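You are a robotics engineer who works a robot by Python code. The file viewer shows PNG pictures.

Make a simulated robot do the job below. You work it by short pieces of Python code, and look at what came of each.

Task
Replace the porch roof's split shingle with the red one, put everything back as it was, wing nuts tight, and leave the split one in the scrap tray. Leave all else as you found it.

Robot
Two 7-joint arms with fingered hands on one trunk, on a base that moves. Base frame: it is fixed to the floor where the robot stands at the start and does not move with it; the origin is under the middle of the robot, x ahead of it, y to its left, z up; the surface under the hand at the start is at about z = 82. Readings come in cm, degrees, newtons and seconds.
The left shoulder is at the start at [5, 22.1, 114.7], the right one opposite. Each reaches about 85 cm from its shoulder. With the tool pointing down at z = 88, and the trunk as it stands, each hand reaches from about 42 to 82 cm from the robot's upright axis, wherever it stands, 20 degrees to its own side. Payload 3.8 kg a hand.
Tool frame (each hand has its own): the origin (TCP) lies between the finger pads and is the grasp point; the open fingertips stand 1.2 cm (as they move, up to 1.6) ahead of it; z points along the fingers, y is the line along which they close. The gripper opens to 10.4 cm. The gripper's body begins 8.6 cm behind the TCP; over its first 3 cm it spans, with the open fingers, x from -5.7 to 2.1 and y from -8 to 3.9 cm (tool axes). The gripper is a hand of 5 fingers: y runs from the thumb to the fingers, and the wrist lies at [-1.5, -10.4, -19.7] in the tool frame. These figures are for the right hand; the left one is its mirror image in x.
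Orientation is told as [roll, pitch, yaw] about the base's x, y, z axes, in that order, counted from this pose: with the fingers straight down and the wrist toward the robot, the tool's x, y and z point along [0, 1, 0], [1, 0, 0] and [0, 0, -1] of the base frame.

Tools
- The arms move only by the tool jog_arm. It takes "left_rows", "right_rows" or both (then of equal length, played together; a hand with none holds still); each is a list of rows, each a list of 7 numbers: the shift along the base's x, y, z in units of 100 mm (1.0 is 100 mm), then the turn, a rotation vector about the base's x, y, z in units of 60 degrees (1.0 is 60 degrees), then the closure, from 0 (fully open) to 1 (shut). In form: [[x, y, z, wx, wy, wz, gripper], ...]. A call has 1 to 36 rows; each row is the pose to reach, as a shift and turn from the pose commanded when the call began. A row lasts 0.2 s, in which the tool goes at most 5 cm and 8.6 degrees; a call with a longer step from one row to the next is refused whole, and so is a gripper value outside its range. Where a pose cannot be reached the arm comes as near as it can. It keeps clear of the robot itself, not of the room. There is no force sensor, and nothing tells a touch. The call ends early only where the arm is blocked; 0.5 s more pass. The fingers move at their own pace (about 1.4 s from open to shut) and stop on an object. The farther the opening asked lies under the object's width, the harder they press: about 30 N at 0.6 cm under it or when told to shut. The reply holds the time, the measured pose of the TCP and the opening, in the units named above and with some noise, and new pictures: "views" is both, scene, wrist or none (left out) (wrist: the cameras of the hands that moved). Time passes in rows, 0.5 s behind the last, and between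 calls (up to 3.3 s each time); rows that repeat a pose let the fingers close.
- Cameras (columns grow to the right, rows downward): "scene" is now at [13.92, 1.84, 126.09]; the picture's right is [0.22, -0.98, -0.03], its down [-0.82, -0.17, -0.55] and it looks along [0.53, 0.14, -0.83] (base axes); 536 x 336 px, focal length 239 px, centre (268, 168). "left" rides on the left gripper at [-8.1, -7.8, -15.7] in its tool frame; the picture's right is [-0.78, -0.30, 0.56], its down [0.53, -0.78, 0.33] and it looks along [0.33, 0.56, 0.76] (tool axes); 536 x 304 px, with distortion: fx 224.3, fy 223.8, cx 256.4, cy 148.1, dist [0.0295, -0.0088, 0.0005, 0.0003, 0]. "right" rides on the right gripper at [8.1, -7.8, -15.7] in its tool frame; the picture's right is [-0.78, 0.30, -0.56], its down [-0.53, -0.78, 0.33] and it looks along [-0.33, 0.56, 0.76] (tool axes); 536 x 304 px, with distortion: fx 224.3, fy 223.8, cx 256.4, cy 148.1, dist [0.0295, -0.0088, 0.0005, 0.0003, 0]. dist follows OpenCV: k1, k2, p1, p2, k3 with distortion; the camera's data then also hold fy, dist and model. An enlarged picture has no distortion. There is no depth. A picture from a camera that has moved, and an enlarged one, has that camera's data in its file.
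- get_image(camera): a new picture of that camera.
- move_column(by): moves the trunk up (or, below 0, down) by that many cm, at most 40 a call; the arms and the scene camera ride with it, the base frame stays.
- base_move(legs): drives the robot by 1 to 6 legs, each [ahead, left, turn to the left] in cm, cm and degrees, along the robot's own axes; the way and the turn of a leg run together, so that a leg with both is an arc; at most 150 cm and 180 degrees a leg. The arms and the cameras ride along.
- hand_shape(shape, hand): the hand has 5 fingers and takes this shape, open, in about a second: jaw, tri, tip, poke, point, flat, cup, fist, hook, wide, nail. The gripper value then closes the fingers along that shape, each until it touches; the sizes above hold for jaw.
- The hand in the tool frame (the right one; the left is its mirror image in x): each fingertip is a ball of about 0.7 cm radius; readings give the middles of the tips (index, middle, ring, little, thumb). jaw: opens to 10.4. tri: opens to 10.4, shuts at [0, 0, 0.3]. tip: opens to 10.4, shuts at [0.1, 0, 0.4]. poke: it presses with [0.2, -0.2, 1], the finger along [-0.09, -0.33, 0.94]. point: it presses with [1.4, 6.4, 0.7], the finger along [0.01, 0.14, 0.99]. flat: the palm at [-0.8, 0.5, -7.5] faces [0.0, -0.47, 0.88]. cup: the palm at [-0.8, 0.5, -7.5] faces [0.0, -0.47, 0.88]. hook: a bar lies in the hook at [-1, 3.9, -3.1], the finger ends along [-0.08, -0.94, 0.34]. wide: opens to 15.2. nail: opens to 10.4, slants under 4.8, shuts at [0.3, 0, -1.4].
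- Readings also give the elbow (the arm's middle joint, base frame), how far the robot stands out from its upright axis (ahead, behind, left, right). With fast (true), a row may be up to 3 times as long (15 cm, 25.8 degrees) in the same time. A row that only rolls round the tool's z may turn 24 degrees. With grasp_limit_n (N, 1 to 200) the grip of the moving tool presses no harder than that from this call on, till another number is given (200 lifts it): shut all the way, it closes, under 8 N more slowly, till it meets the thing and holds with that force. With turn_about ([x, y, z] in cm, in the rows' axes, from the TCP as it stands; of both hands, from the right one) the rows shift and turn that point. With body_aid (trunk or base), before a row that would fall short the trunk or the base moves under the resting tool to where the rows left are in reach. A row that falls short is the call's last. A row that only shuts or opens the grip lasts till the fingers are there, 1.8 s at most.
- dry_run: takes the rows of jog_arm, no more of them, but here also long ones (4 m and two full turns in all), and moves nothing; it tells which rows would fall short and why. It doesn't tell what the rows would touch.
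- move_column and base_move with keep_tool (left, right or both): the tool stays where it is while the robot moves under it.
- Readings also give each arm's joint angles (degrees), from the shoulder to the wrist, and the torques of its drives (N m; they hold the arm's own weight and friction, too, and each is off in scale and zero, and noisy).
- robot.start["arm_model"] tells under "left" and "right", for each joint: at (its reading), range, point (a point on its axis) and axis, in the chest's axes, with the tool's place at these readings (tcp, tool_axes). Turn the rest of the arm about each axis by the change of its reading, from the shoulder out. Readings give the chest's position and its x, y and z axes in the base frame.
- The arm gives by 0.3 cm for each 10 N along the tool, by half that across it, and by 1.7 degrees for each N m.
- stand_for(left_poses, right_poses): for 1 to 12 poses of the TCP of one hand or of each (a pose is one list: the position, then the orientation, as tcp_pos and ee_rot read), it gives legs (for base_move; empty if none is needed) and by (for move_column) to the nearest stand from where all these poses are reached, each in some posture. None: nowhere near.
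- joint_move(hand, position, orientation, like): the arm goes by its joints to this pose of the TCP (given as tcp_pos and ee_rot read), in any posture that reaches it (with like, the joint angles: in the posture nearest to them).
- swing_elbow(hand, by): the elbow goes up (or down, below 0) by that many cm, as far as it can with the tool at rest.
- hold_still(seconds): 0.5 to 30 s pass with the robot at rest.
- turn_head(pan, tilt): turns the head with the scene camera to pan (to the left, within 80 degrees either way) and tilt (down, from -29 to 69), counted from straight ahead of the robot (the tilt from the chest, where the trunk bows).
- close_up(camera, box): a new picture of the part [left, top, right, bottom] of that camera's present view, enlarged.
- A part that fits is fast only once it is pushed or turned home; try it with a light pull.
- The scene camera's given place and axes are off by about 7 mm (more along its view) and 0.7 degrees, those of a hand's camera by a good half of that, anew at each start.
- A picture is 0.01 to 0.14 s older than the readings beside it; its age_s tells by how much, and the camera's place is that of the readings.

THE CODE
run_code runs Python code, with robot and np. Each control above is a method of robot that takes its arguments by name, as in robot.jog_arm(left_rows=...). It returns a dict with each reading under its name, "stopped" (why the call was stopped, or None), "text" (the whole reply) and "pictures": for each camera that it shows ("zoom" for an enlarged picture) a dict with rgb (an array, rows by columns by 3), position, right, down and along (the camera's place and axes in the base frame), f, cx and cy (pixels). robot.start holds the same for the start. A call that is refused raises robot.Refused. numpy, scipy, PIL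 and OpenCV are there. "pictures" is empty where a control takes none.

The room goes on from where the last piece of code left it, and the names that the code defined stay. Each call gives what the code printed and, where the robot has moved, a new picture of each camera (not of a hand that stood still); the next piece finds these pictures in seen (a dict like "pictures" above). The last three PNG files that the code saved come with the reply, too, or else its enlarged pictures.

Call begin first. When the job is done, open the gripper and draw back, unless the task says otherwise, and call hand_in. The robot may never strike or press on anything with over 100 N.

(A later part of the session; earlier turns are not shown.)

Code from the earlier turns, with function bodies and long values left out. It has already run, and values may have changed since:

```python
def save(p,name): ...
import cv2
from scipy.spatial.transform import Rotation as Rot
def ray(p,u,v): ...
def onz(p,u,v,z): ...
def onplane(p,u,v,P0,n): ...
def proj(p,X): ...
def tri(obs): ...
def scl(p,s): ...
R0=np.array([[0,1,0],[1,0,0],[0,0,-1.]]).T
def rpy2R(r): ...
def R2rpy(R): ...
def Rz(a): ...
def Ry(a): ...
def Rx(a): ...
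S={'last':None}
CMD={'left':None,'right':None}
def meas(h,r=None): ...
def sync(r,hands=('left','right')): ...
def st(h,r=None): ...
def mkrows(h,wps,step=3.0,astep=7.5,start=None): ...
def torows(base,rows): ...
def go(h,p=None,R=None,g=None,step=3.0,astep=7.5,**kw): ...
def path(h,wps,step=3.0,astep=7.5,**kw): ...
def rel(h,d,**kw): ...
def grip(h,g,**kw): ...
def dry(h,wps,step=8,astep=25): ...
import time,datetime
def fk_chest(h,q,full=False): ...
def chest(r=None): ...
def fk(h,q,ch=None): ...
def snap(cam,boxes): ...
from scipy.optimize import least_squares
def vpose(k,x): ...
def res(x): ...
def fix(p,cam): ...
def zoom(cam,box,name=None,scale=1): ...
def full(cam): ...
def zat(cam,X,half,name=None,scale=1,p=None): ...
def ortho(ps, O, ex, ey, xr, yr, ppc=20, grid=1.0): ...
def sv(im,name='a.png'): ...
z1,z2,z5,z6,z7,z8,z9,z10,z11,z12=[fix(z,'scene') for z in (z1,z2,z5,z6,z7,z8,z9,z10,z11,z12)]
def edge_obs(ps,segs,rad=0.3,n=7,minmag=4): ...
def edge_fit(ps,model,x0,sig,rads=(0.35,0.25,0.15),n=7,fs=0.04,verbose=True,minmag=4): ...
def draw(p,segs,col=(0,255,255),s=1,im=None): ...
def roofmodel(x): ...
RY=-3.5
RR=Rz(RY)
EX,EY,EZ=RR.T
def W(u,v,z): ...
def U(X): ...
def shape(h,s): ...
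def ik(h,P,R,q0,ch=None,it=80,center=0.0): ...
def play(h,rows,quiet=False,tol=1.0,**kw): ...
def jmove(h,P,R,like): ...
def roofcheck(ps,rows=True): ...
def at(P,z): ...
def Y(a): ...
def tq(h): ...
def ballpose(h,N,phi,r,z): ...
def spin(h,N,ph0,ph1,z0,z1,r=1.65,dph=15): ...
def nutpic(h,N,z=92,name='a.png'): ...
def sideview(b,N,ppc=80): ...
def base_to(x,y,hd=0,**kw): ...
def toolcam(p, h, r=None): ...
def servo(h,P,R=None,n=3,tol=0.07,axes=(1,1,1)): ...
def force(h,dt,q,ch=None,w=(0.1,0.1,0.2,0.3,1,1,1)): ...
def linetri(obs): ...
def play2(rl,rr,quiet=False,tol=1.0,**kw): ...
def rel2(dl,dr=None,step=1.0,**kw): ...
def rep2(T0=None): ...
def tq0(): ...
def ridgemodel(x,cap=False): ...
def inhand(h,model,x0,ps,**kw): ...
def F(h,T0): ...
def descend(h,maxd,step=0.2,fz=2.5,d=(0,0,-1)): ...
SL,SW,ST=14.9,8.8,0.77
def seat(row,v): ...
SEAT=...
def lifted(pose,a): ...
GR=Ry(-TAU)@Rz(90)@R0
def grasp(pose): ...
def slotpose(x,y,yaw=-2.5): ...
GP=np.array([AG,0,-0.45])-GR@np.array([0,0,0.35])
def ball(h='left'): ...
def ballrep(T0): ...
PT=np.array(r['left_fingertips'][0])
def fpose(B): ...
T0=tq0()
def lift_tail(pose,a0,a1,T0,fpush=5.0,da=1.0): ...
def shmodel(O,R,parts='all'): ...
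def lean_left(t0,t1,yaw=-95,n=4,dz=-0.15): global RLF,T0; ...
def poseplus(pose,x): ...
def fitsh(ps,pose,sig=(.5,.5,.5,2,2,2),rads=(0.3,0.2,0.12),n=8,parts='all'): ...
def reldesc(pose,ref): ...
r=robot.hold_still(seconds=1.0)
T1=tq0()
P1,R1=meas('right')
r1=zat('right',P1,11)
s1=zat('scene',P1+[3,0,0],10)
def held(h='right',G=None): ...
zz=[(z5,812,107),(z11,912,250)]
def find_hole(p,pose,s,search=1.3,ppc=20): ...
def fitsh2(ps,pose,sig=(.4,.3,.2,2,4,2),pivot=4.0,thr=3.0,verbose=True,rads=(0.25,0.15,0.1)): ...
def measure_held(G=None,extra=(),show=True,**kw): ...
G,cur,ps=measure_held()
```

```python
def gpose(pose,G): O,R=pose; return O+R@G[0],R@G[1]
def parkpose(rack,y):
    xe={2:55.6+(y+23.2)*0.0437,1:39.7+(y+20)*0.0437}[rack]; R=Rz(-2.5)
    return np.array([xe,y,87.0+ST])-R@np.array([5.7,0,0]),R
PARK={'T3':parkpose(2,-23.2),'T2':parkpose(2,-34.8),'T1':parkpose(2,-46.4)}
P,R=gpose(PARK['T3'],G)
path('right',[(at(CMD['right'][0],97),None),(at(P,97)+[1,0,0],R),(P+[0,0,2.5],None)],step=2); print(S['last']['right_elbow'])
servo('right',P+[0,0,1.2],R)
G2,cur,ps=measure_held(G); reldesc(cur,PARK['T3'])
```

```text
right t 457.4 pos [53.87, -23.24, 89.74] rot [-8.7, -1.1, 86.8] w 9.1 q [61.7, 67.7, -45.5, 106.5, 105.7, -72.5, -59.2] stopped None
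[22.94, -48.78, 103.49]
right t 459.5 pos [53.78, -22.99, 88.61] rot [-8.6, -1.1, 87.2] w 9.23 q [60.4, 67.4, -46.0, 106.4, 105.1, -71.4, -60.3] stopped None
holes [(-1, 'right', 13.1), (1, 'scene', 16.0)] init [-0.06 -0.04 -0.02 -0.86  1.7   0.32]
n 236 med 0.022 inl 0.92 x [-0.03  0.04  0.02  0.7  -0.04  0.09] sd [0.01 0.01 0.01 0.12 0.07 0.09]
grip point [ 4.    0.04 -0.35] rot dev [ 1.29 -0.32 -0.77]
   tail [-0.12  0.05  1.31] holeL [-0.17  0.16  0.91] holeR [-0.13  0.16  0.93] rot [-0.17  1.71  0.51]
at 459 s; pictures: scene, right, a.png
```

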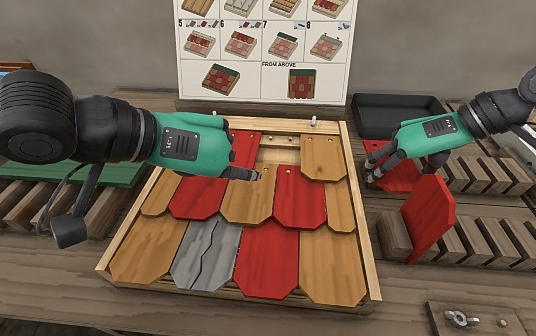

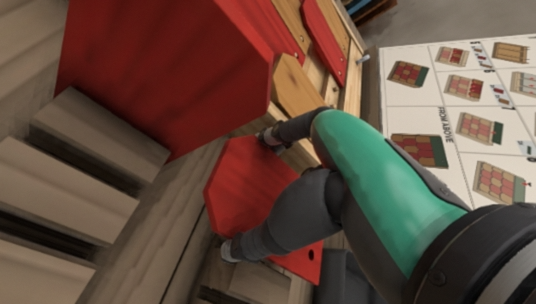

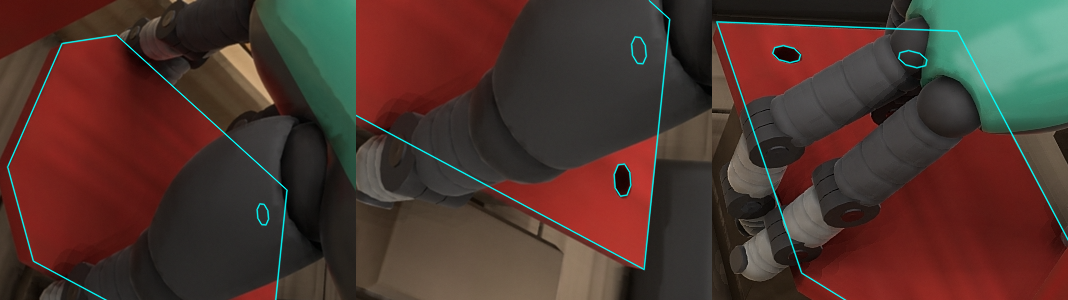

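```python
G=G2; P,R=gpose(PARK['T3'],G)
go('right',CMD['right'][0]+P+[0,0,0.7]-meas('right')[0],R@meas('right')[1].T@CMD['right'][1])
descend('right',1.3,step=0.15,fz=2.0); print(P)
grip('right',0.0); tq('right'); rel('right',(0,0,1.5),step=0.5,quiet=True); rel('right',(1,0,7),step=1.5)
c=PARK['T3'][0]+[7,0,0]; ps=[zat('right',c,11),zat('scene',c,10)]
cur=fitsh2(ps,PARK['T3'],sig=(.5,.5,.1,.5,.5,3)); reldesc(cur,PARK['T3']); NOW={'T3':cur}
sv(np.hstack([draw(p,shmodel(*cur))[:306] for p in ps]))
```

```text
right t 460.1 pos [53.88, -23.15, 88.18] rot [-10.5, -1.3, 86.6] w 9.23 q [60.9, 69.5, -48.2, 107.8, 105.3, -67.6, -61.0] stopped None
descend [(87.91, -0.3), (87.91, 0.6), (87.72, 0.1), (87.45, -0.1), (87.45, 0.8), (87.26, 0.1), (87.16, 2.3)]
[ 53.9  -23.08  87.42]
right t 465.8 pos [54.02, -23.09, 87.04] rot [-10.5, -1.3, 86.6] w 9.78 q [59.9, 69.3, -48.6, 107.5, 104.8, -66.6, -61.9] stopped None
   tq [13.55, 5.33, 5.58, 0.69, 0.3, 0.49, 0.07] tips [[0.86, 5.68, 0.31], [-0.95, 5.86, 0.35], [-2.45, -0.65, -5.58], [-3.71, -0.79, -6.41], [0.04, -5.91, 0.13]]
right t 468.2 pos [54.96, -23.17, 95.53] rot [-10.5, -1.4, 86.6] w 9.78 q [69.1, 65.8, -44.1, 104.9, 106.8, -77.9, -55.9] stopped None
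holes [(1, 'right', 13.9), (-1, 'scene', 12.3)] init [ 0.2   0.04 -0.04  0.07  0.13 -2.27]
n 196 med 0.025 inl 0.91 x [-0.05 -0.15 -0.08  1.41 -1.24  1.3 ] sd [0.01 0.01 0.01 0.15 0.08 0.1 ]
   tail [ 0.14 -0.11 -0.27] holeL [ 0.19 -0.32  0.04] holeR [ 0.12 -0.31 -0.07] rot [ 1.45 -1.13 -0.97]
at 468 s; pictures: scene, right, a.png
```

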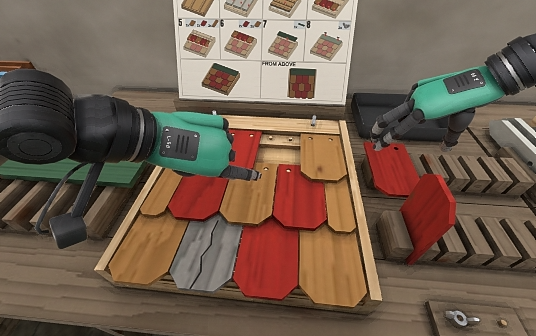

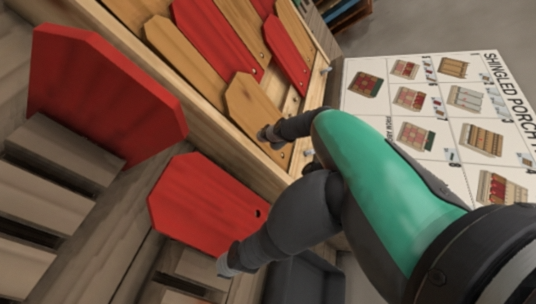

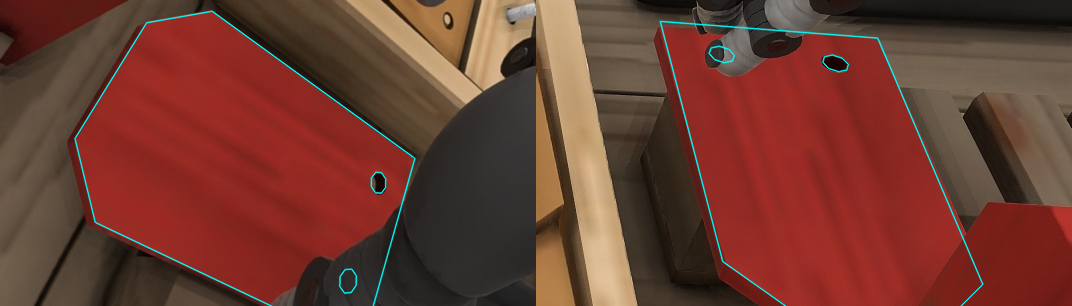

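```python
go('right',(56,-22,104),None,quiet=True)
pg=zat('scene',W(-4.9,-4.5,88.2),4,'b.png')
def RLf(t,yaw=-95): return Rz(RY)@Ry(-t)@Rz(yaw)@R0
def prop_tail(pose,amax=9,fpush=4.5,t0=30,t1=44,dv=0.0,verbose=False):
    global T0
    O=pose[0]+dv*EY; R=RLf(t0); fp=lambda B,R=R:np.array(B)-R@PT
    path('left',[(at(CMD['left'][0],max(CMD['left'][0][2],95)),None),(fp(O-2.5*EX+[0,0,4]),R),(fp(O-1.3*EX+[0,0,1.0]),R)],step=2,quiet=True)
    rel('left',O-1.15*EX+[0,0,0.45]-ball(),quiet=True); T0=tq0()
    ok=descend('left',1.1,step=0.12,fz=1.8); ballrep(T0)
    for i in range(9):
        rel('left',0.12*EX,quiet=True)
        if (F('left',T0)@RR)[0]<-fpush: break
    ballrep(T0)
    n=int(np.ceil(amax)); 
    for i in range(n):
        a,b=amax*i/n,amax*(i+1)/n; d=lifted(pose,b)[0]-lifted(pose,a)[0]
        f=F('left',T0)@RR; d=d+EX*np.clip((fpush+f[0])*0.02,-0.08,0.06)+EY*np.clip(f[1]*0.02,-0.05,0.05)
        dt=0 if i<2 else (t1-t0)/(n-2); d[2]-=0.7*np.radians(dt)
        B=CMD['left'][0]+CMD['left'][1]@PT; Rn=Rz(RY)@Ry(-dt)@Rz(-RY)@CMD['left'][1]
        go('left',B+d-Rn@PT,Rn,step=0.2,astep=1.5,quiet=True)
        if verbose or i%2==0: print(round(b,1),end=''); ballrep(T0)
def look_propped(nm,a=9):
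    pose=lifted(SEAT[nm],a); c=pose[0]+pose[1]@np.array([7,0,0])
    ps=[zat('right',c,11),zat('scene',c,10)]
    cur=fitsh(ps,pose,sig=(.3,.2,.2,0.5,2,1.5),rads=(0.3,0.2,0.12)); reldesc(cur,SEAT[nm])
    sv(np.hstack([draw(p,shmodel(*cur))[:306] for p in ps])); return cur
nm='T2'; prop_tail(SEAT[nm],8.5)
P,R=grasp(lifted(SEAT[nm],8.5)); path('right',[(P+2.5*EX+[0,0,13],R),(P+2.5*EX+[0,0,8],R)],step=2.5,quiet=True); ballrep(T0)
cur=look_propped(nm,8.5)
```

```text
descend [(90.83, 1.2), (90.77, 1.6), (90.7, 1.1), (90.58, 1.3), (90.54, 2.3)]
   ball [-18.97   4.27  89.63] F [-0.39  0.31  2.26] [-1.27, 6.26, 0.02]
   ball [-18.39   4.21  89.46] F [-3.15 -0.51  1.84] [-1.52, 6.34, -0.07]
0.9   ball [-18.26   4.24  89.68] F [-4.1  -1.65 -0.24] [-1.35, 6.28, -0.02]
2.8   ball [-18.2    4.2   90.09] F [-6.68  0.52  1.17] [-1.35, 6.28, -0.02]
4.7   ball [-18.06   4.14  90.53] F [-9.21  1.56  3.09] [-1.31, 6.3, 0.05]
6.6   ball [-17.88   4.09  90.92] F [-6.74  0.88  2.1 ] [-1.27, 6.26, 0.15]
8.5   ball [-17.97   4.29  91.35] F [-6.53  0.31  2.59] [-1.39, 6.17, 0.05]
   ball [-17.98   4.28  91.34] F [-7.46  0.56  3.55] [-1.42, 6.22, 0.06]
n 221 med 0.017 inl 0.95 x [ 0.08  0.02 -0.01  0.04 -0.85  0.3 ] sd [0.01 0.01 0.01 0.11 0.07 0.12]
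   tail [ 0.49 -0.02  2.03] holeL [0.13 0.05 0.32] holeR [0.16 0.05 0.31] rot [0.07 7.65 0.3 ]
at 494 s; pictures: scene, right, left, b.png, a.png
```

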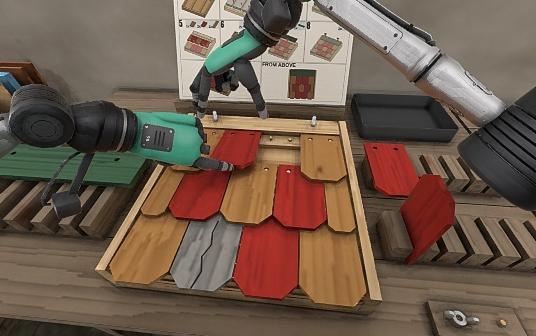

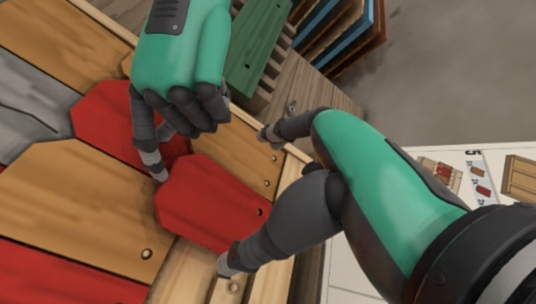

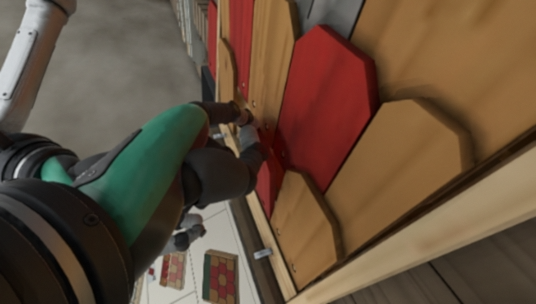

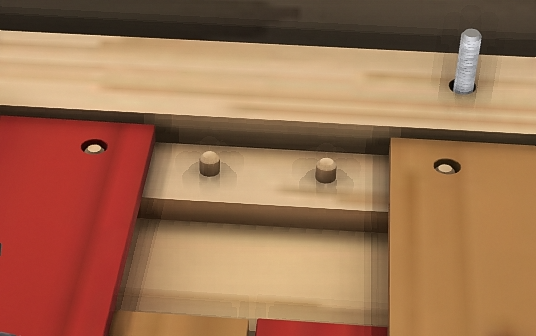

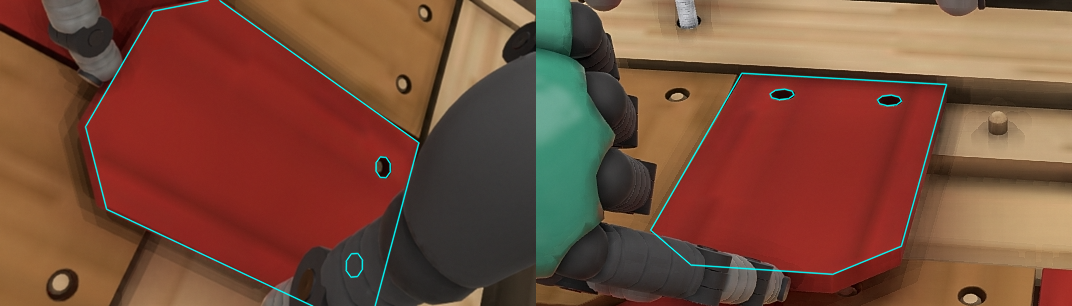

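```python
def grasp_propped(cur,deep=0.1):
    P,R=grasp(cur); P=P-[0,0,deep]; T1=tq0()
    for off in ([1.5,0,4],[0.8,0,1.8],[0,0,1.2]):
        go('right',P+RR@np.array(off),R,step=1,quiet=True)
        if np.linalg.norm(F('left',T1))>3.5: print('left hand touched?',F('left',T1)); raise RuntimeError
    T1=tq0()
    for dz in (0.5,0.1,0):
        rel('right',(P+[0,0,dz]-meas('right')[0])*0.9,quiet=True); f=F('right',T1)@RR
        if f[2]>2.5: print('touch',f); rel('right',(0,0,0.12),quiet=True); break
    print('at',U(meas('right')[0]),'want',U(P),f)
    grip('right',1.0,grasp_limit_n=16,quiet=True); r=robot.hold_still(seconds=1.0); S['last']=r; tq('right'); print(r['right_grip_width'])
    assert 8.4<r['right_grip_width']<9.7
    rel('left',-1.0*EX,step=0.3,quiet=True); rel('left',-3*EX+5*EY+[0,0,4],step=1.5,quiet=True)
    T1=tq0()
    for i in range(3):
        rel('right',[0,0,0.4]-0.04*EX,step=0.2,quiet=True); f=F('right',T1)@RR; print(f,end=' ')
        if f[2]<-4: raise RuntimeError('stuck')
    rel('right',(0,0,4),step=1,quiet=True)
grasp_propped(cur)
G,cur,ps=measure_held((np.array([4,0,-0.3]),GR))
```

```text
at [-13.67   4.48  90.54] want [-13.64   4.5   90.56] [-0.33 -0.68  0.2 ]
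   tq [20.0, -0.69, 5.49, 1.58, 0.19, 0.76, -0.05] tips [[0.82, 5.11, 0.51], [-0.91, 4.9, 0.43], [-2.45, -0.63, -6.36], [-3.61, -0.64, -6.89], [0.08, -4.76, 0.39]]
8.52
[ 1.4   0.68 -0.2 ] [1.18 0.3  0.08] [1.38 0.49 0.05] holes [(-1, 'right', 5.6), (1, 'scene', 5.3)] init [ 0.43 -0.04  0.03 -2.22 -1.49  1.3 ]
n 203 med 0.035 inl 0.87 x [-0.6  -0.22  0.42 -1.69  0.9   0.74] sd [0.02 0.02 0.02 0.15 0.15 0.16]
grip point [ 4.17  0.34 -0.77] rot dev [ 3.93  0.59 -2.01]
at 510 s; pictures: scene, right, left, a.png
```

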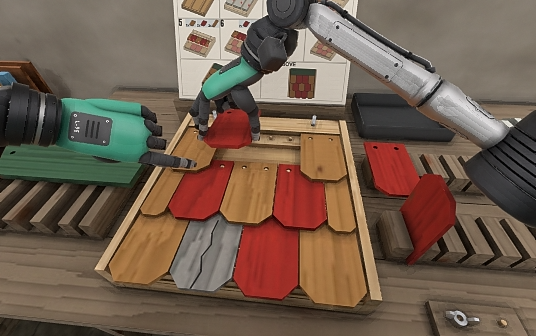

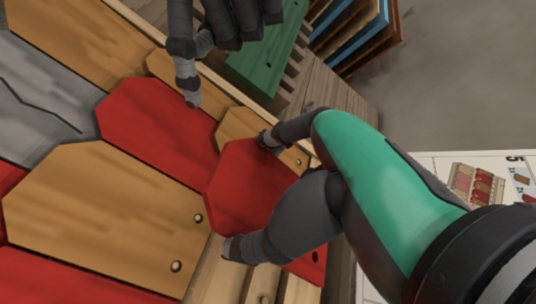

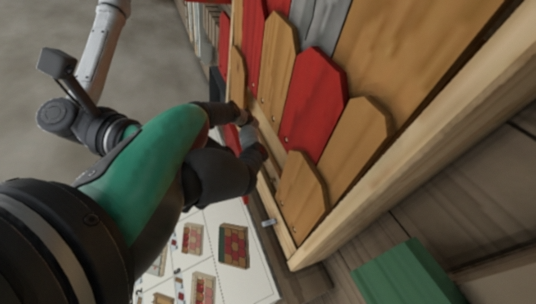

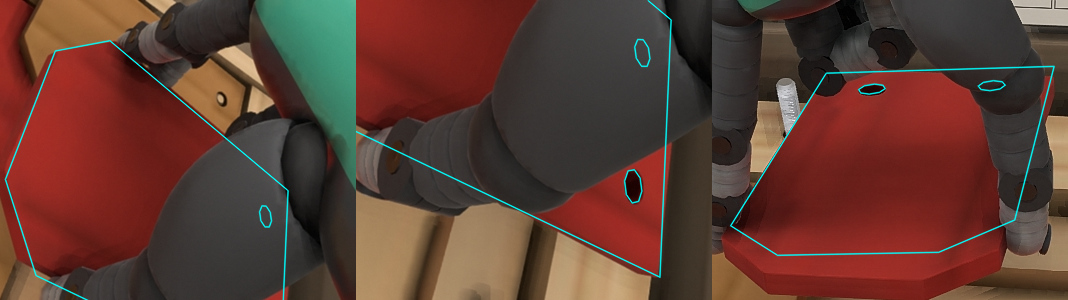

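```python
tq('right'); P1=meas('right')[0]
s1=zat('scene',P1+[1,0,0],7.5); l1=zat('left',P1+[1,0,0],8)
sv(np.hstack([s1['rgb'][:306],l1['rgb']])); save(scl(ps[0],1.5),'b.png')
```

```text
tq [21.18, -1.14, 5.56, 1.01, 0.22, 0.61, 0.01] tips [[0.83, 5.19, 0.54], [-0.91, 4.9, 0.43], [-2.49, -0.48, -6.55], [-3.69, -0.51, -7.14], [0.08, -4.76, 0.39]]
at 510 s; pictures: a.png, b.png
```

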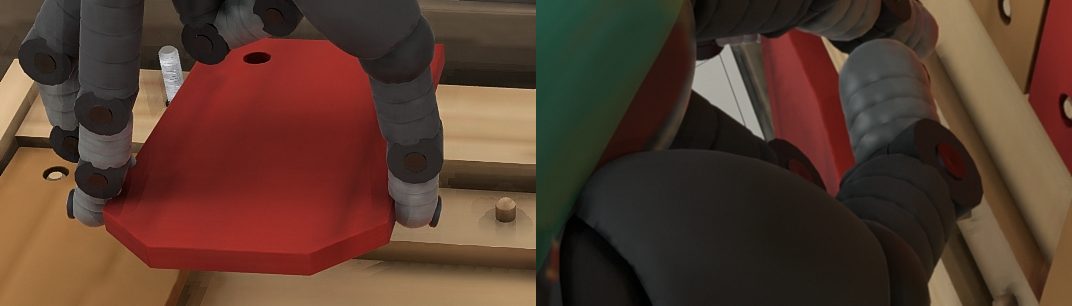

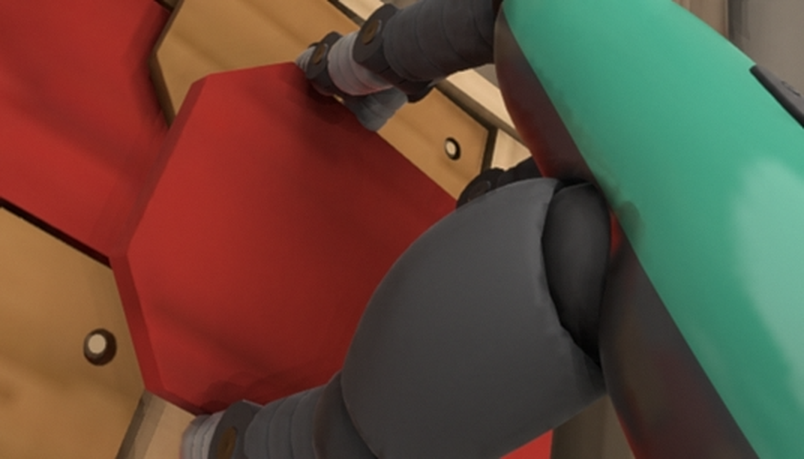

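```python
_h=SW/2; POLY=np.array([[0,_h-2],[0,-_h+2],[2,-_h],[SL,-_h],[SL,_h],[2,_h]])
def local_segs(pose,campos,holes=True):
    O,R=pose; c=R.T@(np.array(campos)-O); sg=[]
    for i in range(6):
        a,b=POLY[i],POLY[(i+1)%6]; t=b-a; n=np.array([t[1],-t[0]])/np.linalg.norm(t); L=np.linalg.norm(t); k=max(1,int(round(L/3.5)))
        vis=n@(c[:2]-a)/np.linalg.norm(c-np.r_[a,0])>0.1
        for j in range(k):
            A,B=a+t*j/k,a+t*(j+1)/k; sg.append((np.r_[A,0],np.r_[B,0]))
            if vis: sg.append((np.r_[A,-ST],np.r_[B,-ST]))
    if holes:
        for s in (1,-1):
            k=[np.array([13.1+0.52*np.cos(t),s*2.25+0.52*np.sin(t),0]) for t in np.arange(7)*np.pi/3]; sg+=[(k[i],k[i+1]) for i in range(6)]
    return np.array(sg)
def prep(p):
    if 'gx' not in p:
        g=cv2.GaussianBlur(np.log(p['rgb'].astype(np.float32)+12),(0,0),1.3); p['gx']=cv2.Sobel(g,-1,1,0)/8; p['gy']=cv2.Sobel(g,-1,0,1)/8
def fit3(ps,pose,sig=(.3,.2,.25,2,3,1.5),pivot=4.0,nuis=0.07,N=2500,verbose=True,seed=0):
    sig=np.array(sig,float); rng=np.random.default_rng(seed); O0,R0s=pose; cams=sorted({p['cam'] for p in ps}); pv=np.array([pivot,0,0])
    def pp(x):
        R2=R0s@Rot.from_rotvec(np.radians(x[3:6])).as_matrix(); return O0+R0s@(pv+x[:3])-R2@pv,R2
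    LS=[local_segs(pose,p['position']) for p in ps]; data=[]
    for p,sg in zip(ps,LS):
        prep(p); pts=[];ts=[]
        for A,B in sg:
            n=max(2,int(np.linalg.norm(B-A)/0.5))
            for s in (np.arange(n)+.5)/n: pts.append(A+(B-A)*s); ts.append((B-A)/np.linalg.norm(B-A))
        pts=np.array(pts);ts=np.array(ts); a=proj(p,O0+pts@R0s.T); b=proj(p,O0+(pts+0.1*ts)@R0s.T); t=b-a; t/=np.linalg.norm(t,axis=1)[:,None]
        data.append((pts,np.stack([-t[:,1],t[:,0]],1).astype(np.float32),t.astype(np.float32)))
    def score(Xs):
        Xs=np.atleast_2d(Xs); Rs=R0s@Rot.from_rotvec(np.radians(Xs[:,3:6])).as_matrix(); Os=O0+(pv+Xs[:,:3])@R0s.T-Rs@pv; tot=np.zeros(len(Xs))
        for p,(pts,nr,tg) in zip(ps,data):
            uv=proj(p,(Os[:,None]+np.einsum('nij,kj->nki',Rs,pts)).reshape(-1,3)).reshape(len(Xs),-1,2).astype(np.float32)
            gx=cv2.remap(p['gx'],uv[...,0],uv[...,1],cv2.INTER_LINEAR); gy=cv2.remap(p['gy'],uv[...,0],uv[...,1],cv2.INTER_LINEAR)
            gn=np.linalg.norm(gx*nr[None,:,0,None]+gy*nr[None,:,1,None],axis=2); gt=np.linalg.norm(gx*tg[None,:,0,None]+gy*tg[None,:,1,None],axis=2)
            g=np.maximum(gn-1.5*gt,0); tot+=(g/(g+0.04)).sum(1)
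        return tot-1.0*((Xs/sig)**2).sum(1)
    Xs=rng.normal(size=(N,6))*sig; sc=score(Xs); el=Xs[np.argsort(-sc)[:40]]
    for it,k in enumerate((0.4,0.3,0.22,0.15,0.1,0.06)):
        Xs=np.vstack([el,np.repeat(el,25,0)+rng.normal(size=(len(el)*25,6))*sig*k]); sc=score(Xs); el=Xs[np.argsort(-sc)[:40]]
    x=np.r_[el[0],np.zeros(3*len(cams))]; best=sc.max()
    for rad in (0.14,0.09):
        O,R=pp(x); ob=[]
        for p,sg in zip(ps,LS):
            k=cams.index(p['cam']); off=x[6+3*k:9+3*k]
            for o in edge_obs([p],[(O+off+R@A,O+off+R@B) for A,B in sg],rad,5,3): ob.append((sg[o[0]][0],sg[o[0]][1],o[1],o[2],k))
        A,B,Oc,D,K=[np.array([o[i] for o in ob]) for i in range(5)]
        def raw(x):
            O,R=pp(x); off=x[6:].reshape(-1,3)[K]; nn=np.cross((B-A)@R.T,D); nn/=np.linalg.norm(nn,axis=1)[:,None]; return ((O+off+A@R.T-Oc)*nn).sum(1)
        def f(x):
            e=raw(x)/0.04; return np.concatenate([np.sign(e)*np.sqrt(np.log1p(e*e)),x[:6]/sig,x[6:]/nuis*3])
        x=least_squares(f,x).x
    e=raw(x)
    if verbose: print('score',round(best),'n',len(e),'med',round(float(np.median(np.abs(e))),3),'x',x[:6],'cam offs',dict(zip(cams,x[6:].reshape(-1,3).round(2).tolist())))
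    S['offs']=dict(zip(cams,x[6:].reshape(-1,3)))
    return pp(x)
def drawsh(p,pose):
    O,R=pose; O=O+S.get('offs',{}).get(p['cam'],0); return draw(p,[(O+R@A,O+R@B) for A,B in local_segs(pose,p['position'])])
def measure_held(G=None,extra=(),show=True,**kw):
    cur=held(G=G); c=cur[0]+cur[1]@np.array([7,0,0])
    ps=[zoom('right',[170,120,400,250]),zoom('right',[195,195,375,297]),zat('scene',c,9)]+[zat(k,c,10) for k in extra]
    cur=fit3(ps,cur,**kw); P,R=meas('right'); G=(cur[1].T@(P-cur[0]-S['offs']['right']),cur[1].T@R)
    print('grip point',G[0],'rot dev',np.degrees(Rot.from_matrix(G[1]@GR.T).as_rotvec()))
    if show: sv(np.hstack([drawsh(p,cur)[:300,a:a+356] for p,a in zip(ps[:3],(40,80,90))]))
    return G,cur,ps
G0=(np.array([4,0,-0.3]),GR)
t=time.time(); G,cur,ps=measure_held(G0); print(time.time()-t)
```

```text
score 125 n 229 med 0.021 x [ 0.2   0.21 -0.25 -0.96 -3.41 -0.33] cam offs {'right': [0.02, 0.02, 0.04], 'scene': [-0.02, -0.01, -0.05]}
grip point [ 3.78 -0.23 -0.09] rot dev [0.96 3.41 0.33]
4.83418869972229
at 510 s; pictures: a.png
```

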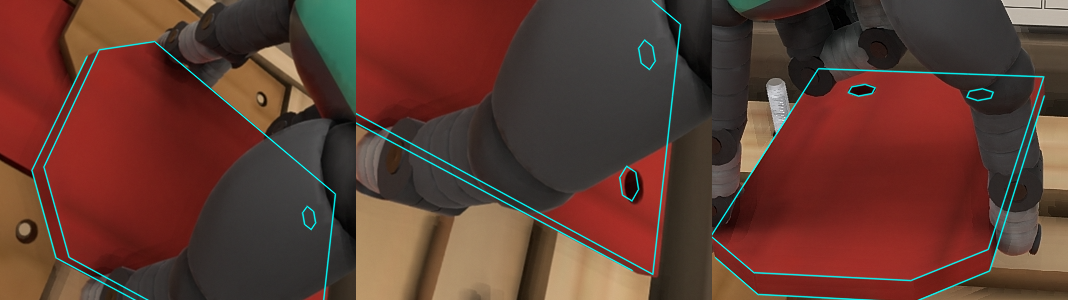

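```python
pp4=[zat('scene',W(-10.5,-13.5,89),8),zat('right',W(-10.5,-13.5,89),10)]
def m4(x):
    O,R=poseplus(SEAT['T4'],np.r_[x[:3],0,x[3],0]); L,ha,w,hr,t=x[4:]; P=lambda a,b,z=0:O+R@np.array([a,b,z]); h=w/2
    c=[P(0,h-2),P(0,-h+2),P(2,-h),P(L,-h),P(L,h),P(2,h)]; sg=[(c[i],c[(i+1)%6]) for i in range(6)]+[(P(0,h-2,-t),P(0,-h+2,-t))]
    for s in (1,-1):
        k=[P(ha+hr*np.cos(a),s*2.25+hr*np.sin(a)) for a in np.arange(9)*np.pi/4]; sg+=[(k[i],k[i+1]) for i in range(8)]
    return sg
x4=edge_fit(pp4[:1],m4,[0,0,0,0,14.9,13.1,8.8,0.52,0.77],[.3,.3,.01,.02,.5,.5,.2,.1,.2],rads=(0.2,0.15,0.1),n=12)
P,R=gpose(PARK['T2'],G)
path('right',[(at(CMD['right'][0],97),None),(W(-11,-15,97),None),(at(P,97)+[1,0,0],R),(P+[0,0,2.5],None)],step=2); print(S['last']['right_elbow'])
G,cur,ps=measure_held(G); reldesc(cur,PARK['T2'])
```

```text
n 77 med 0.003 inl 1.0 x [ 0.18 -0.02  0.    0.   14.96 13.1   8.78  0.52  0.73] sd [0.02 0.01 0.01 0.02 0.03 0.5  0.02 0.1  0.03]
right t 515.6 pos [53.24, -35.22, 90.14] rot [-6.6, -0.9, 87.4] w 8.41 q [61.2, 76.6, -44.7, 93.7, 116.9, -80.8, -77.4] stopped None
[19.46, -50.38, 106.6]
score 162 n 263 med 0.019 x [-0.14 -0.14  0.05 -1.05 -0.35  0.21] cam offs {'right': [-0.01, -0.02, -0.01], 'scene': [0.01, 0.02, 0.01]}
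grip point [ 3.92 -0.06 -0.12] rot dev [2.01 3.76 0.15]
   tail [-0.04 -0.4   2.48] holeL [-0.03 -0.46  2.52] holeR [-0.04 -0.46  2.6 ] rot [-1.12 -0.36 -0.19]
at 516 s; pictures: scene, right, a.png
```

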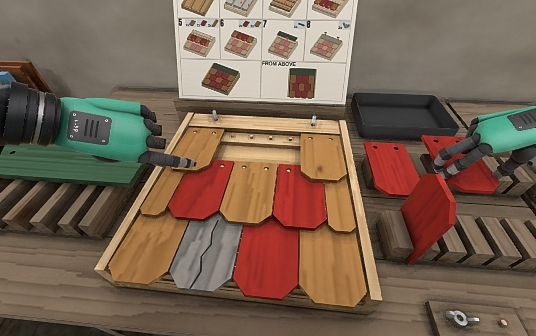

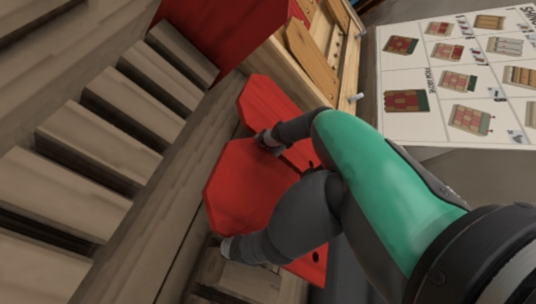

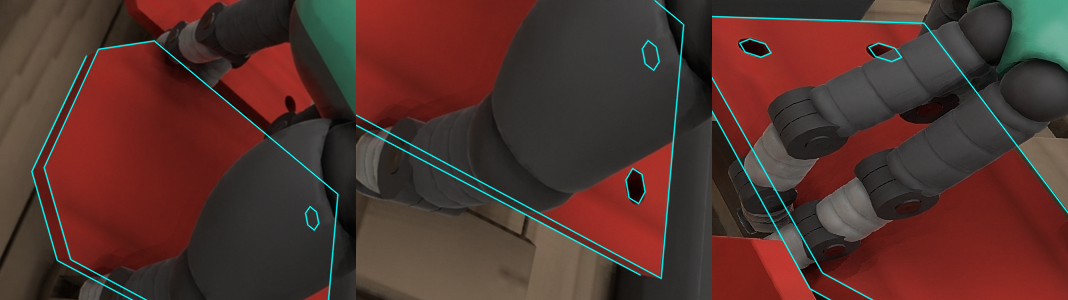

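```python
SL,ST,HA=15.0,0.75,13.2; POLY=np.array([[0,_h-2],[0,-_h+2],[2,-_h],[SL,-_h],[SL,_h],[2,_h]])
import inspect
def local_segs(pose,campos,holes=True):
    O,R=pose; c=R.T@(np.array(campos)-O); sg=[]
    for i in range(6):
        a,b=POLY[i],POLY[(i+1)%6]; t=b-a; n=np.array([t[1],-t[0]])/np.linalg.norm(t); L=np.linalg.norm(t); k=max(1,int(round(L/3.5)))
        vis=n@(c[:2]-a)/np.linalg.norm(c-np.r_[a,0])>0.1
        for j in range(k):
            A,B=a+t*j/k,a+t*(j+1)/k; sg.append((np.r_[A,0],np.r_[B,0]))
            if vis: sg.append((np.r_[A,-ST],np.r_[B,-ST]))
    if holes:
        for s in (1,-1):
            k=[np.array([HA+0.53*np.cos(t),s*2.25+0.53*np.sin(t),0]) for t in np.arange(9)*np.pi/4]; sg+=[(k[i],k[i+1]) for i in range(8)]
    return np.array(sg)
def reldesc(pose,ref):
    O,R=pose; O0,Rr=ref; hl=lambda O,R,s:O+R@np.array([HA,s*2.25,-ST])
    print('   tail',(O-O0)@RR,'holeL',(hl(O,R,1)-hl(O0,Rr,1))@RR,'holeR',(hl(O,R,-1)-hl(O0,Rr,-1))@RR,'rot',np.degrees(Rot.from_matrix(Rr.T@R).as_rotvec()))
def moveto(h,P,R,**kw):
    pm,Rm=meas(h); return go(h,CMD[h][0]+np.array(P)-pm,R@Rm.T@CMD[h][1],**kw)
def put_flat(nm,G,opening=0.04):
    P,R=gpose(PARK[nm],G)
    moveto('right',P+[0,0,1.5],R,step=1,quiet=True); moveto('right',P+[0,0,0.6],R,step=0.5,quiet=True)
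    descend('right',1.2,step=0.15,fz=1.8); print(P,meas('right')[0])
    grip('right',opening,quiet=True); rel('right',(0,0,1.5),step=0.5,quiet=True); rel('right',(1,0,7),step=1.5)
    c=PARK[nm][0]+[7,0,0]; ps=[zat('right',c,11),zat('scene',c,10)]
    cur=fit3(ps,PARK[nm],sig=(.3,.3,.1,.3,.3,1.5)); reldesc(cur,PARK[nm]); NOW[nm]=cur
    sv(np.hstack([drawsh(p,cur)[:306] for p in ps]))
put_flat('T2',G)
```

```text
descend [(88.0, 0.3), (88.0, 1.0), (87.68, 0.6), (87.54, 1.2), (87.54, 1.7), (87.34, 2.6)]
[ 53.31 -34.79  87.65] [ 53.39 -34.81  87.34]
right t 524.5 pos [54.37, -34.68, 95.86] rot [-6.3, -1.9, 87.7] w 9.5 q [69.4, 72.6, -43.5, 89.9, 116.6, -88.8, -72.6] stopped None
score 161 n 252 med 0.009 x [ 0.16 -0.1  -0.04  0.08 -0.18  1.89] cam offs {'right': [0.03, -0.01, 0.04], 'scene': [-0.03, 0.01, -0.04]}
   tail [ 0.17 -0.23 -0.05] holeL [ 0.08  0.2  -0.01] holeR [ 0.23  0.2  -0.01] rot [ 0.08 -0.18  1.89]
at 525 s; pictures: scene, right, a.png
```

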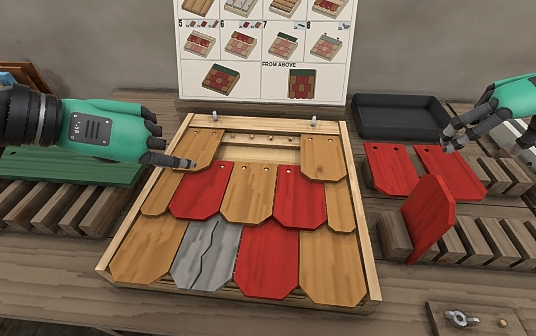

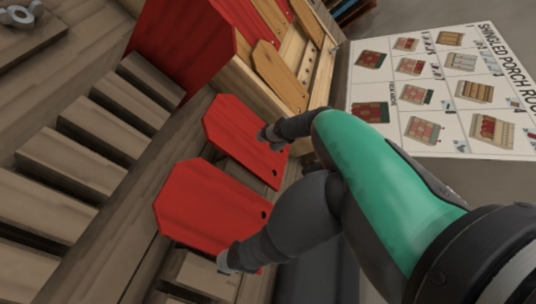

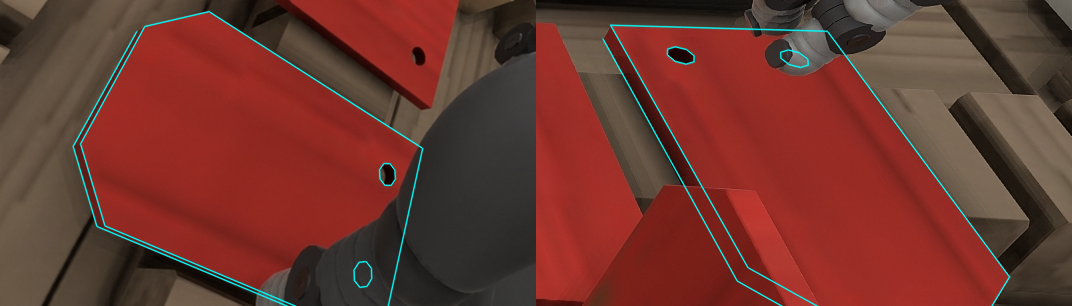

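```python
go('right',(56,-24,104),None,quiet=True)
def look_propped(nm,a=9):
    pose=lifted(SEAT[nm],a); c=pose[0]+pose[1]@np.array([7,0,0])
    ps=[zat('right',c,11),zat('scene',c,10)]
    cur=fit3(ps,pose,sig=(.2,.15,.1,0.4,1.5,1.0),pivot=14.0); reldesc(cur,SEAT[nm])
    sv(np.hstack([drawsh(p,cur)[:306] for p in ps])); return cur
nm='T1'; prop_tail(SEAT[nm],8.5,fpush=4.0,t0=42,t1=42)
P,R=grasp(lifted(SEAT[nm],8.5)); path('right',[(P+2.5*EX+[0,0,13],R),(P+2.5*EX+[0,0,8],R)],step=2.5); ballrep(T0)
cur=look_propped(nm,8.5)
```

```text
descend [(91.02, 1.0), (90.87, 1.0), (90.78, 0.9), (90.69, 2.4)]
   ball [-19.08  13.51  89.42] F [-0.49 -0.21  2.42] [-1.31, 6.33, 0.03]
   ball [-18.45  13.36  89.53] F [-3.74  0.28  2.69] [-1.46, 6.41, -0.08]
0.9   ball [-18.42  13.43  89.53] F [-4.45  0.72  0.18] [-1.53, 6.38, 0.0]
2.8   ball [-18.24  13.47  90.19] F [-4.9  -1.77 -1.07] [-1.35, 6.3, 0.02]
4.7   ball [-18.17  13.58  90.65] F [-4.84 -0.6  -0.45] [-1.38, 6.28, 0.03]
6.6   ball [-18.3   13.4   90.93] F [-3.88 -0.79 -0.79] [-1.45, 6.2, -0.05]
8.5   ball [-18.02  13.42  91.47] F [-4.24 -0.26 -0.68] [-1.44, 6.42, -0.01]
right t 548.1 pos [59.7, 18.01, 98.78] rot [2.8, 0.1, 86.5] w 9.5 q [105.0, -5.1, -79.5, 48.7, 108.7, -70.5, -33.8] stopped None
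   ball [-17.96  13.57  91.67] F [-5.58 -0.88  1.54] [-1.37, 6.13, 0.0]
score 189 n 282 med 0.007 x [ 0.27 -0.03 -0.07 -0.05 -0.47  0.04] cam offs {'right': [0.01, -0.01, 0.0], 'scene': [-0.01, 0.01, -0.0]}
   tail [ 0.66 -0.04  1.94] holeL [ 0.29 -0.03  0.13] holeR [ 0.29 -0.03  0.13] rot [-0.04  8.03  0.04]
at 548 s; pictures: scene, right, left, a.png
```

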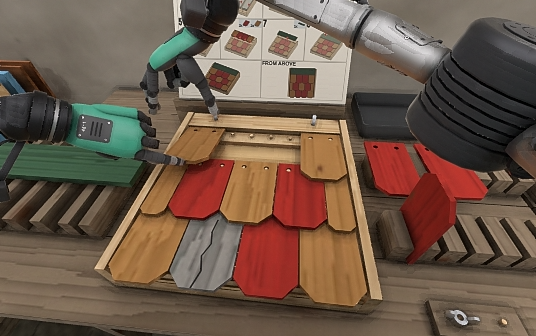

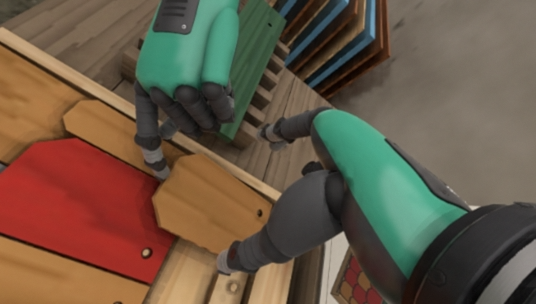

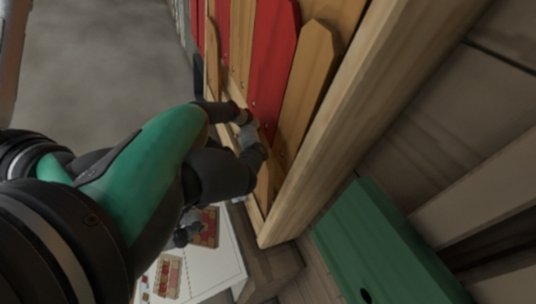

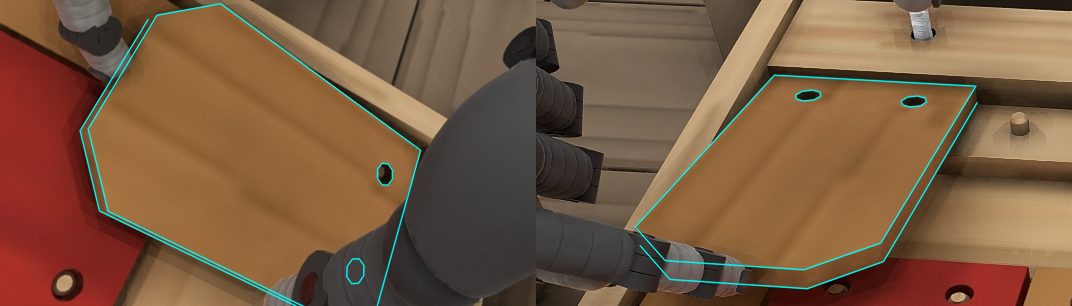

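```python
grasp_propped(cur,deep=0.15)
G,cur,ps=measure_held(G0)
P,R=gpose(PARK['T1'],G)
path('right',[(at(CMD['right'][0],97),None),(W(-11,-15,97),None),(at(P,97)+[1,0,0],R),(P+[0,0,3],None)],step=2); print(S['last']['right_elbow'])
G,cur,ps=measure_held(G); reldesc(cur,PARK['T1'])
```

```text
at [-13.69  13.52  90.37] want [-13.47  13.47  90.39] [-0.   -0.64  0.63]
   tq [21.9, -1.22, 5.61, -0.24, 0.36, 0.89, 0.11] tips [[0.89, 4.82, 0.33], [-0.86, 4.76, 0.4], [-2.46, -0.66, -6.4], [-3.65, -0.67, -6.94], [0.07, -4.93, 0.34]]
8.06
Traceback (most recent call last):
  File "code87", line 2, in <module>
    grasp_propped(cur,deep=0.15)
    ~~~~~~~~~~~~~^^^^^^^^^^^^^^^
  File "code81", line 13, in grasp_propped
    assert 8.4<r['right_grip_width']<9.7
           ^^^^^^^^^^^^^^^^^^^^^^^^^^^^^
AssertionError
at 556 s; pictures: scene, right
```

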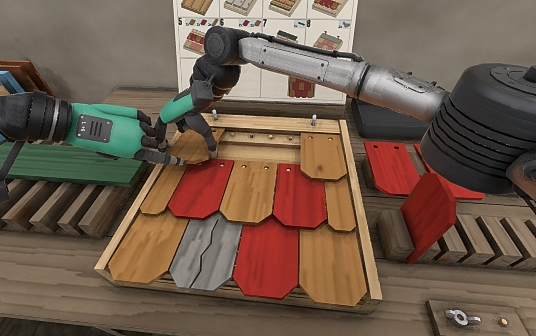

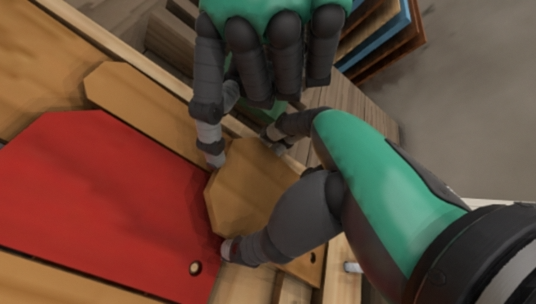

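```python
r=robot.hold_still(seconds=0.5); S['last']=r; tq('right'); print(r['right_grip_width'])
G,cur,ps=measure_held(G0); reldesc(cur,SEAT['T1'])
P1,R1=meas('right')
for t in (0,1,4): print('tip in shingle frame',cur[1].T@(P1+R1@np.array(r['right_fingertips'][t])-cur[0]))
l1=zat('left',P1+[0,4.5,0],4); s1=zat('scene',P1+[0,-4.5,0],4); sv(np.hstack([l1['rgb'],s1['rgb'][:306]]),'b.png')
```

```text
tq [21.15, -0.93, 5.74, -0.07, 0.39, 0.96, 0.07] tips [[0.74, 4.79, 0.44], [-0.86, 4.76, 0.4], [-2.56, -0.48, -6.53], [-3.73, -0.62, -6.96], [0.07, -4.93, 0.34]]
8.06
score 155 n 253 med 0.01 x [ 0.08 -0.03  0.06 -0.16 -0.05 -0.12] cam offs {'right': [0.02, 0.01, 0.03], 'scene': [-0.02, -0.01, -0.03]}
grip point [ 3.91  0.02 -0.4 ] rot dev [0.16 0.05 0.12]
   tail [0.56 0.   2.06] holeL [ 0.19 -0.    0.23] holeR [ 0.2  -0.    0.25] rot [-0.19  8.05 -0.01]
tip in shingle frame [ 3.26  4.82 -0.91]
tip in shingle frame [ 4.83  4.79 -0.6 ]
tip in shingle frame [ 3.92 -4.9  -0.73]
at 556 s; pictures: scene, a.png, b.png
```

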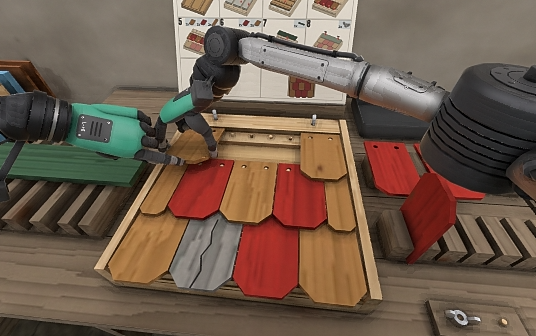

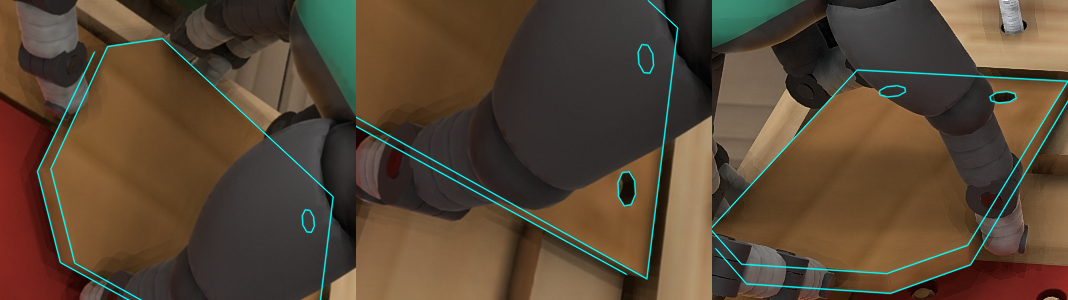

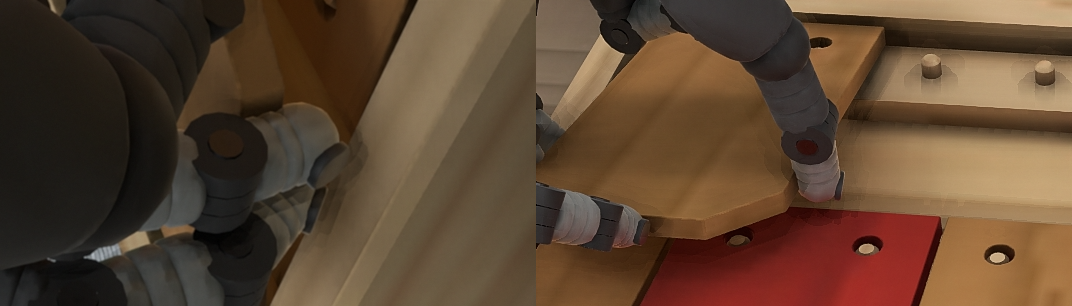

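```python
def lift_off():
    rel('left',-1.0*EX,step=0.3,quiet=True); rel('left',-3*EX+5*EY+[0,0,4],step=1.5,quiet=True)
    T1=tq0()
    for i in range(3):
        rel('right',[0,0,0.4]-0.04*EX,step=0.2,quiet=True); f=F('right',T1)@RR; print(f,end=' ')
        if f[2]<-4: raise RuntimeError('stuck')
    rel('right',(0,0,4),step=1,quiet=True)
def grasp_propped(cur,deep=0.1):
    P,R=grasp(cur); P=P-[0,0,deep]; T1=tq0()
    for off in ([1.5,0,4],[0.8,0,1.8],[0,0,1.2]):
        go('right',P+RR@np.array(off),R,step=1,quiet=True)
        if np.linalg.norm(F('left',T1))>3.5: print('left hand touched?',F('left',T1)); raise RuntimeError
    T1=tq0()
    for dz in (0.5,0.1,0):
        rel('right',(P+[0,0,dz]-meas('right')[0])*0.9,quiet=True); f=F('right',T1)@RR
        if f[2]>2.5: print('touch',f); rel('right',(0,0,0.12),quiet=True); break
    print('at',U(meas('right')[0]),'want',U(P),f)
    grip('right',1.0,grasp_limit_n=16,quiet=True); r=robot.hold_still(seconds=1.0); S['last']=r; tq('right'); print(r['right_grip_width'])
    assert 7.8<r['right_grip_width']<9.7
    lift_off()
lift_off()
P,R=gpose(PARK['T1'],G)
path('right',[(at(CMD['right'][0],97),None),(W(-11,-15,97),None),(at(P,97)+[1,0,0],R),(P+[0,0,3],None)],step=2); print(S['last']['right_elbow'])
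G,cur,ps=measure_held(G); reldesc(cur,PARK['T1'])
```

```text
[ 0.8   0.83 -0.95] [ 3.01  1.32 -1.54] [ 3.49  1.65 -2.66] right t 571.9 pos [52.75, -46.65, 90.32] rot [-10.0, -0.2, 87.4] w 7.99 q [86.4, 82.5, -74.6, 77.7, 125.8, -84.1, -97.6] stopped None
[18.0, -50.83, 109.78]
score 122 n 251 med 0.009 x [ 0.08  0.06  0.04  0.08  5.18 -0.51] cam offs {'right': [0.05, -0.01, 0.08], 'scene': [-0.05, 0.01, -0.08]}
grip point [ 3.83 -0.03 -0.54] rot dev [ 0.07 -5.13  0.63]
   tail [ 0.07 -0.24  3.35] holeL [-0.02 -0.41  2.18] holeR [-0.08 -0.41  2.17] rot [ 0.13  5.13 -0.72]
at 572 s; pictures: scene, right, left, a.png
```

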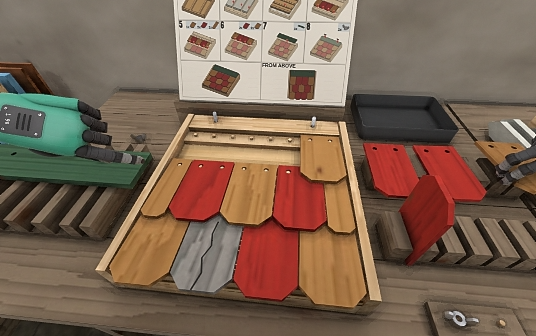

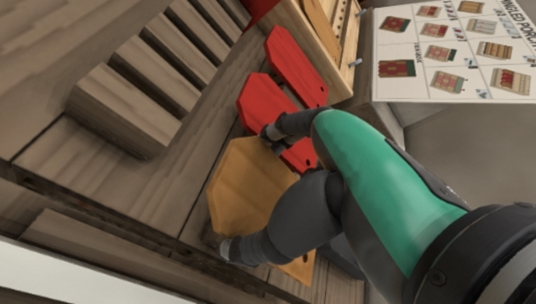

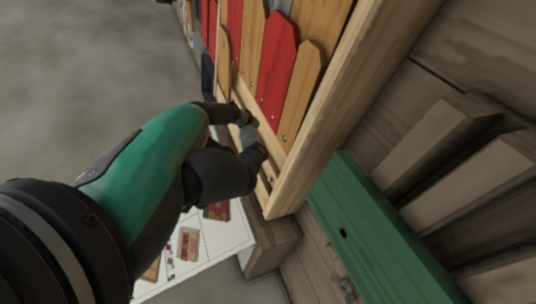

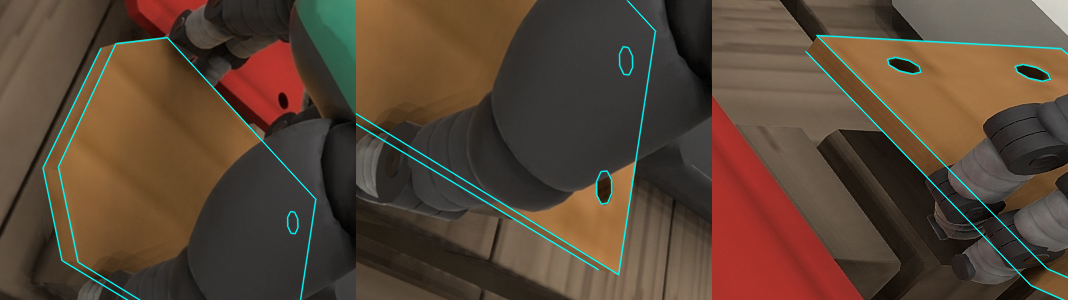

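```python
put_flat('T1',G)
```

```text
descend [(87.64, 0.7), (87.53, 0.2), (87.32, 0.2), (87.22, 0.5), (87.2, 1.9)]
[ 52.72 -46.35  87.23] [ 52.85 -46.42  87.2 ]
right t 580.6 pos [53.99, -46.37, 95.76] rot [-15.1, 0.0, 88.2] w 10.13 q [88.5, 82.9, -68.4, 78.7, 124.4, -86.8, -96.1] stopped None
score 176 n 278 med 0.006 x [ 0.02 -0.06  0.02  0.01 -0.09  0.63] cam offs {'right': [0.05, 0.01, 0.05], 'scene': [-0.05, -0.01, -0.05]}
   tail [ 0.02 -0.1   0.01] holeL [-0.01  0.05  0.03] holeR [0.04 0.05 0.03] rot [ 0.01 -0.09  0.63]
at 581 s; pictures: scene, right, a.png
```

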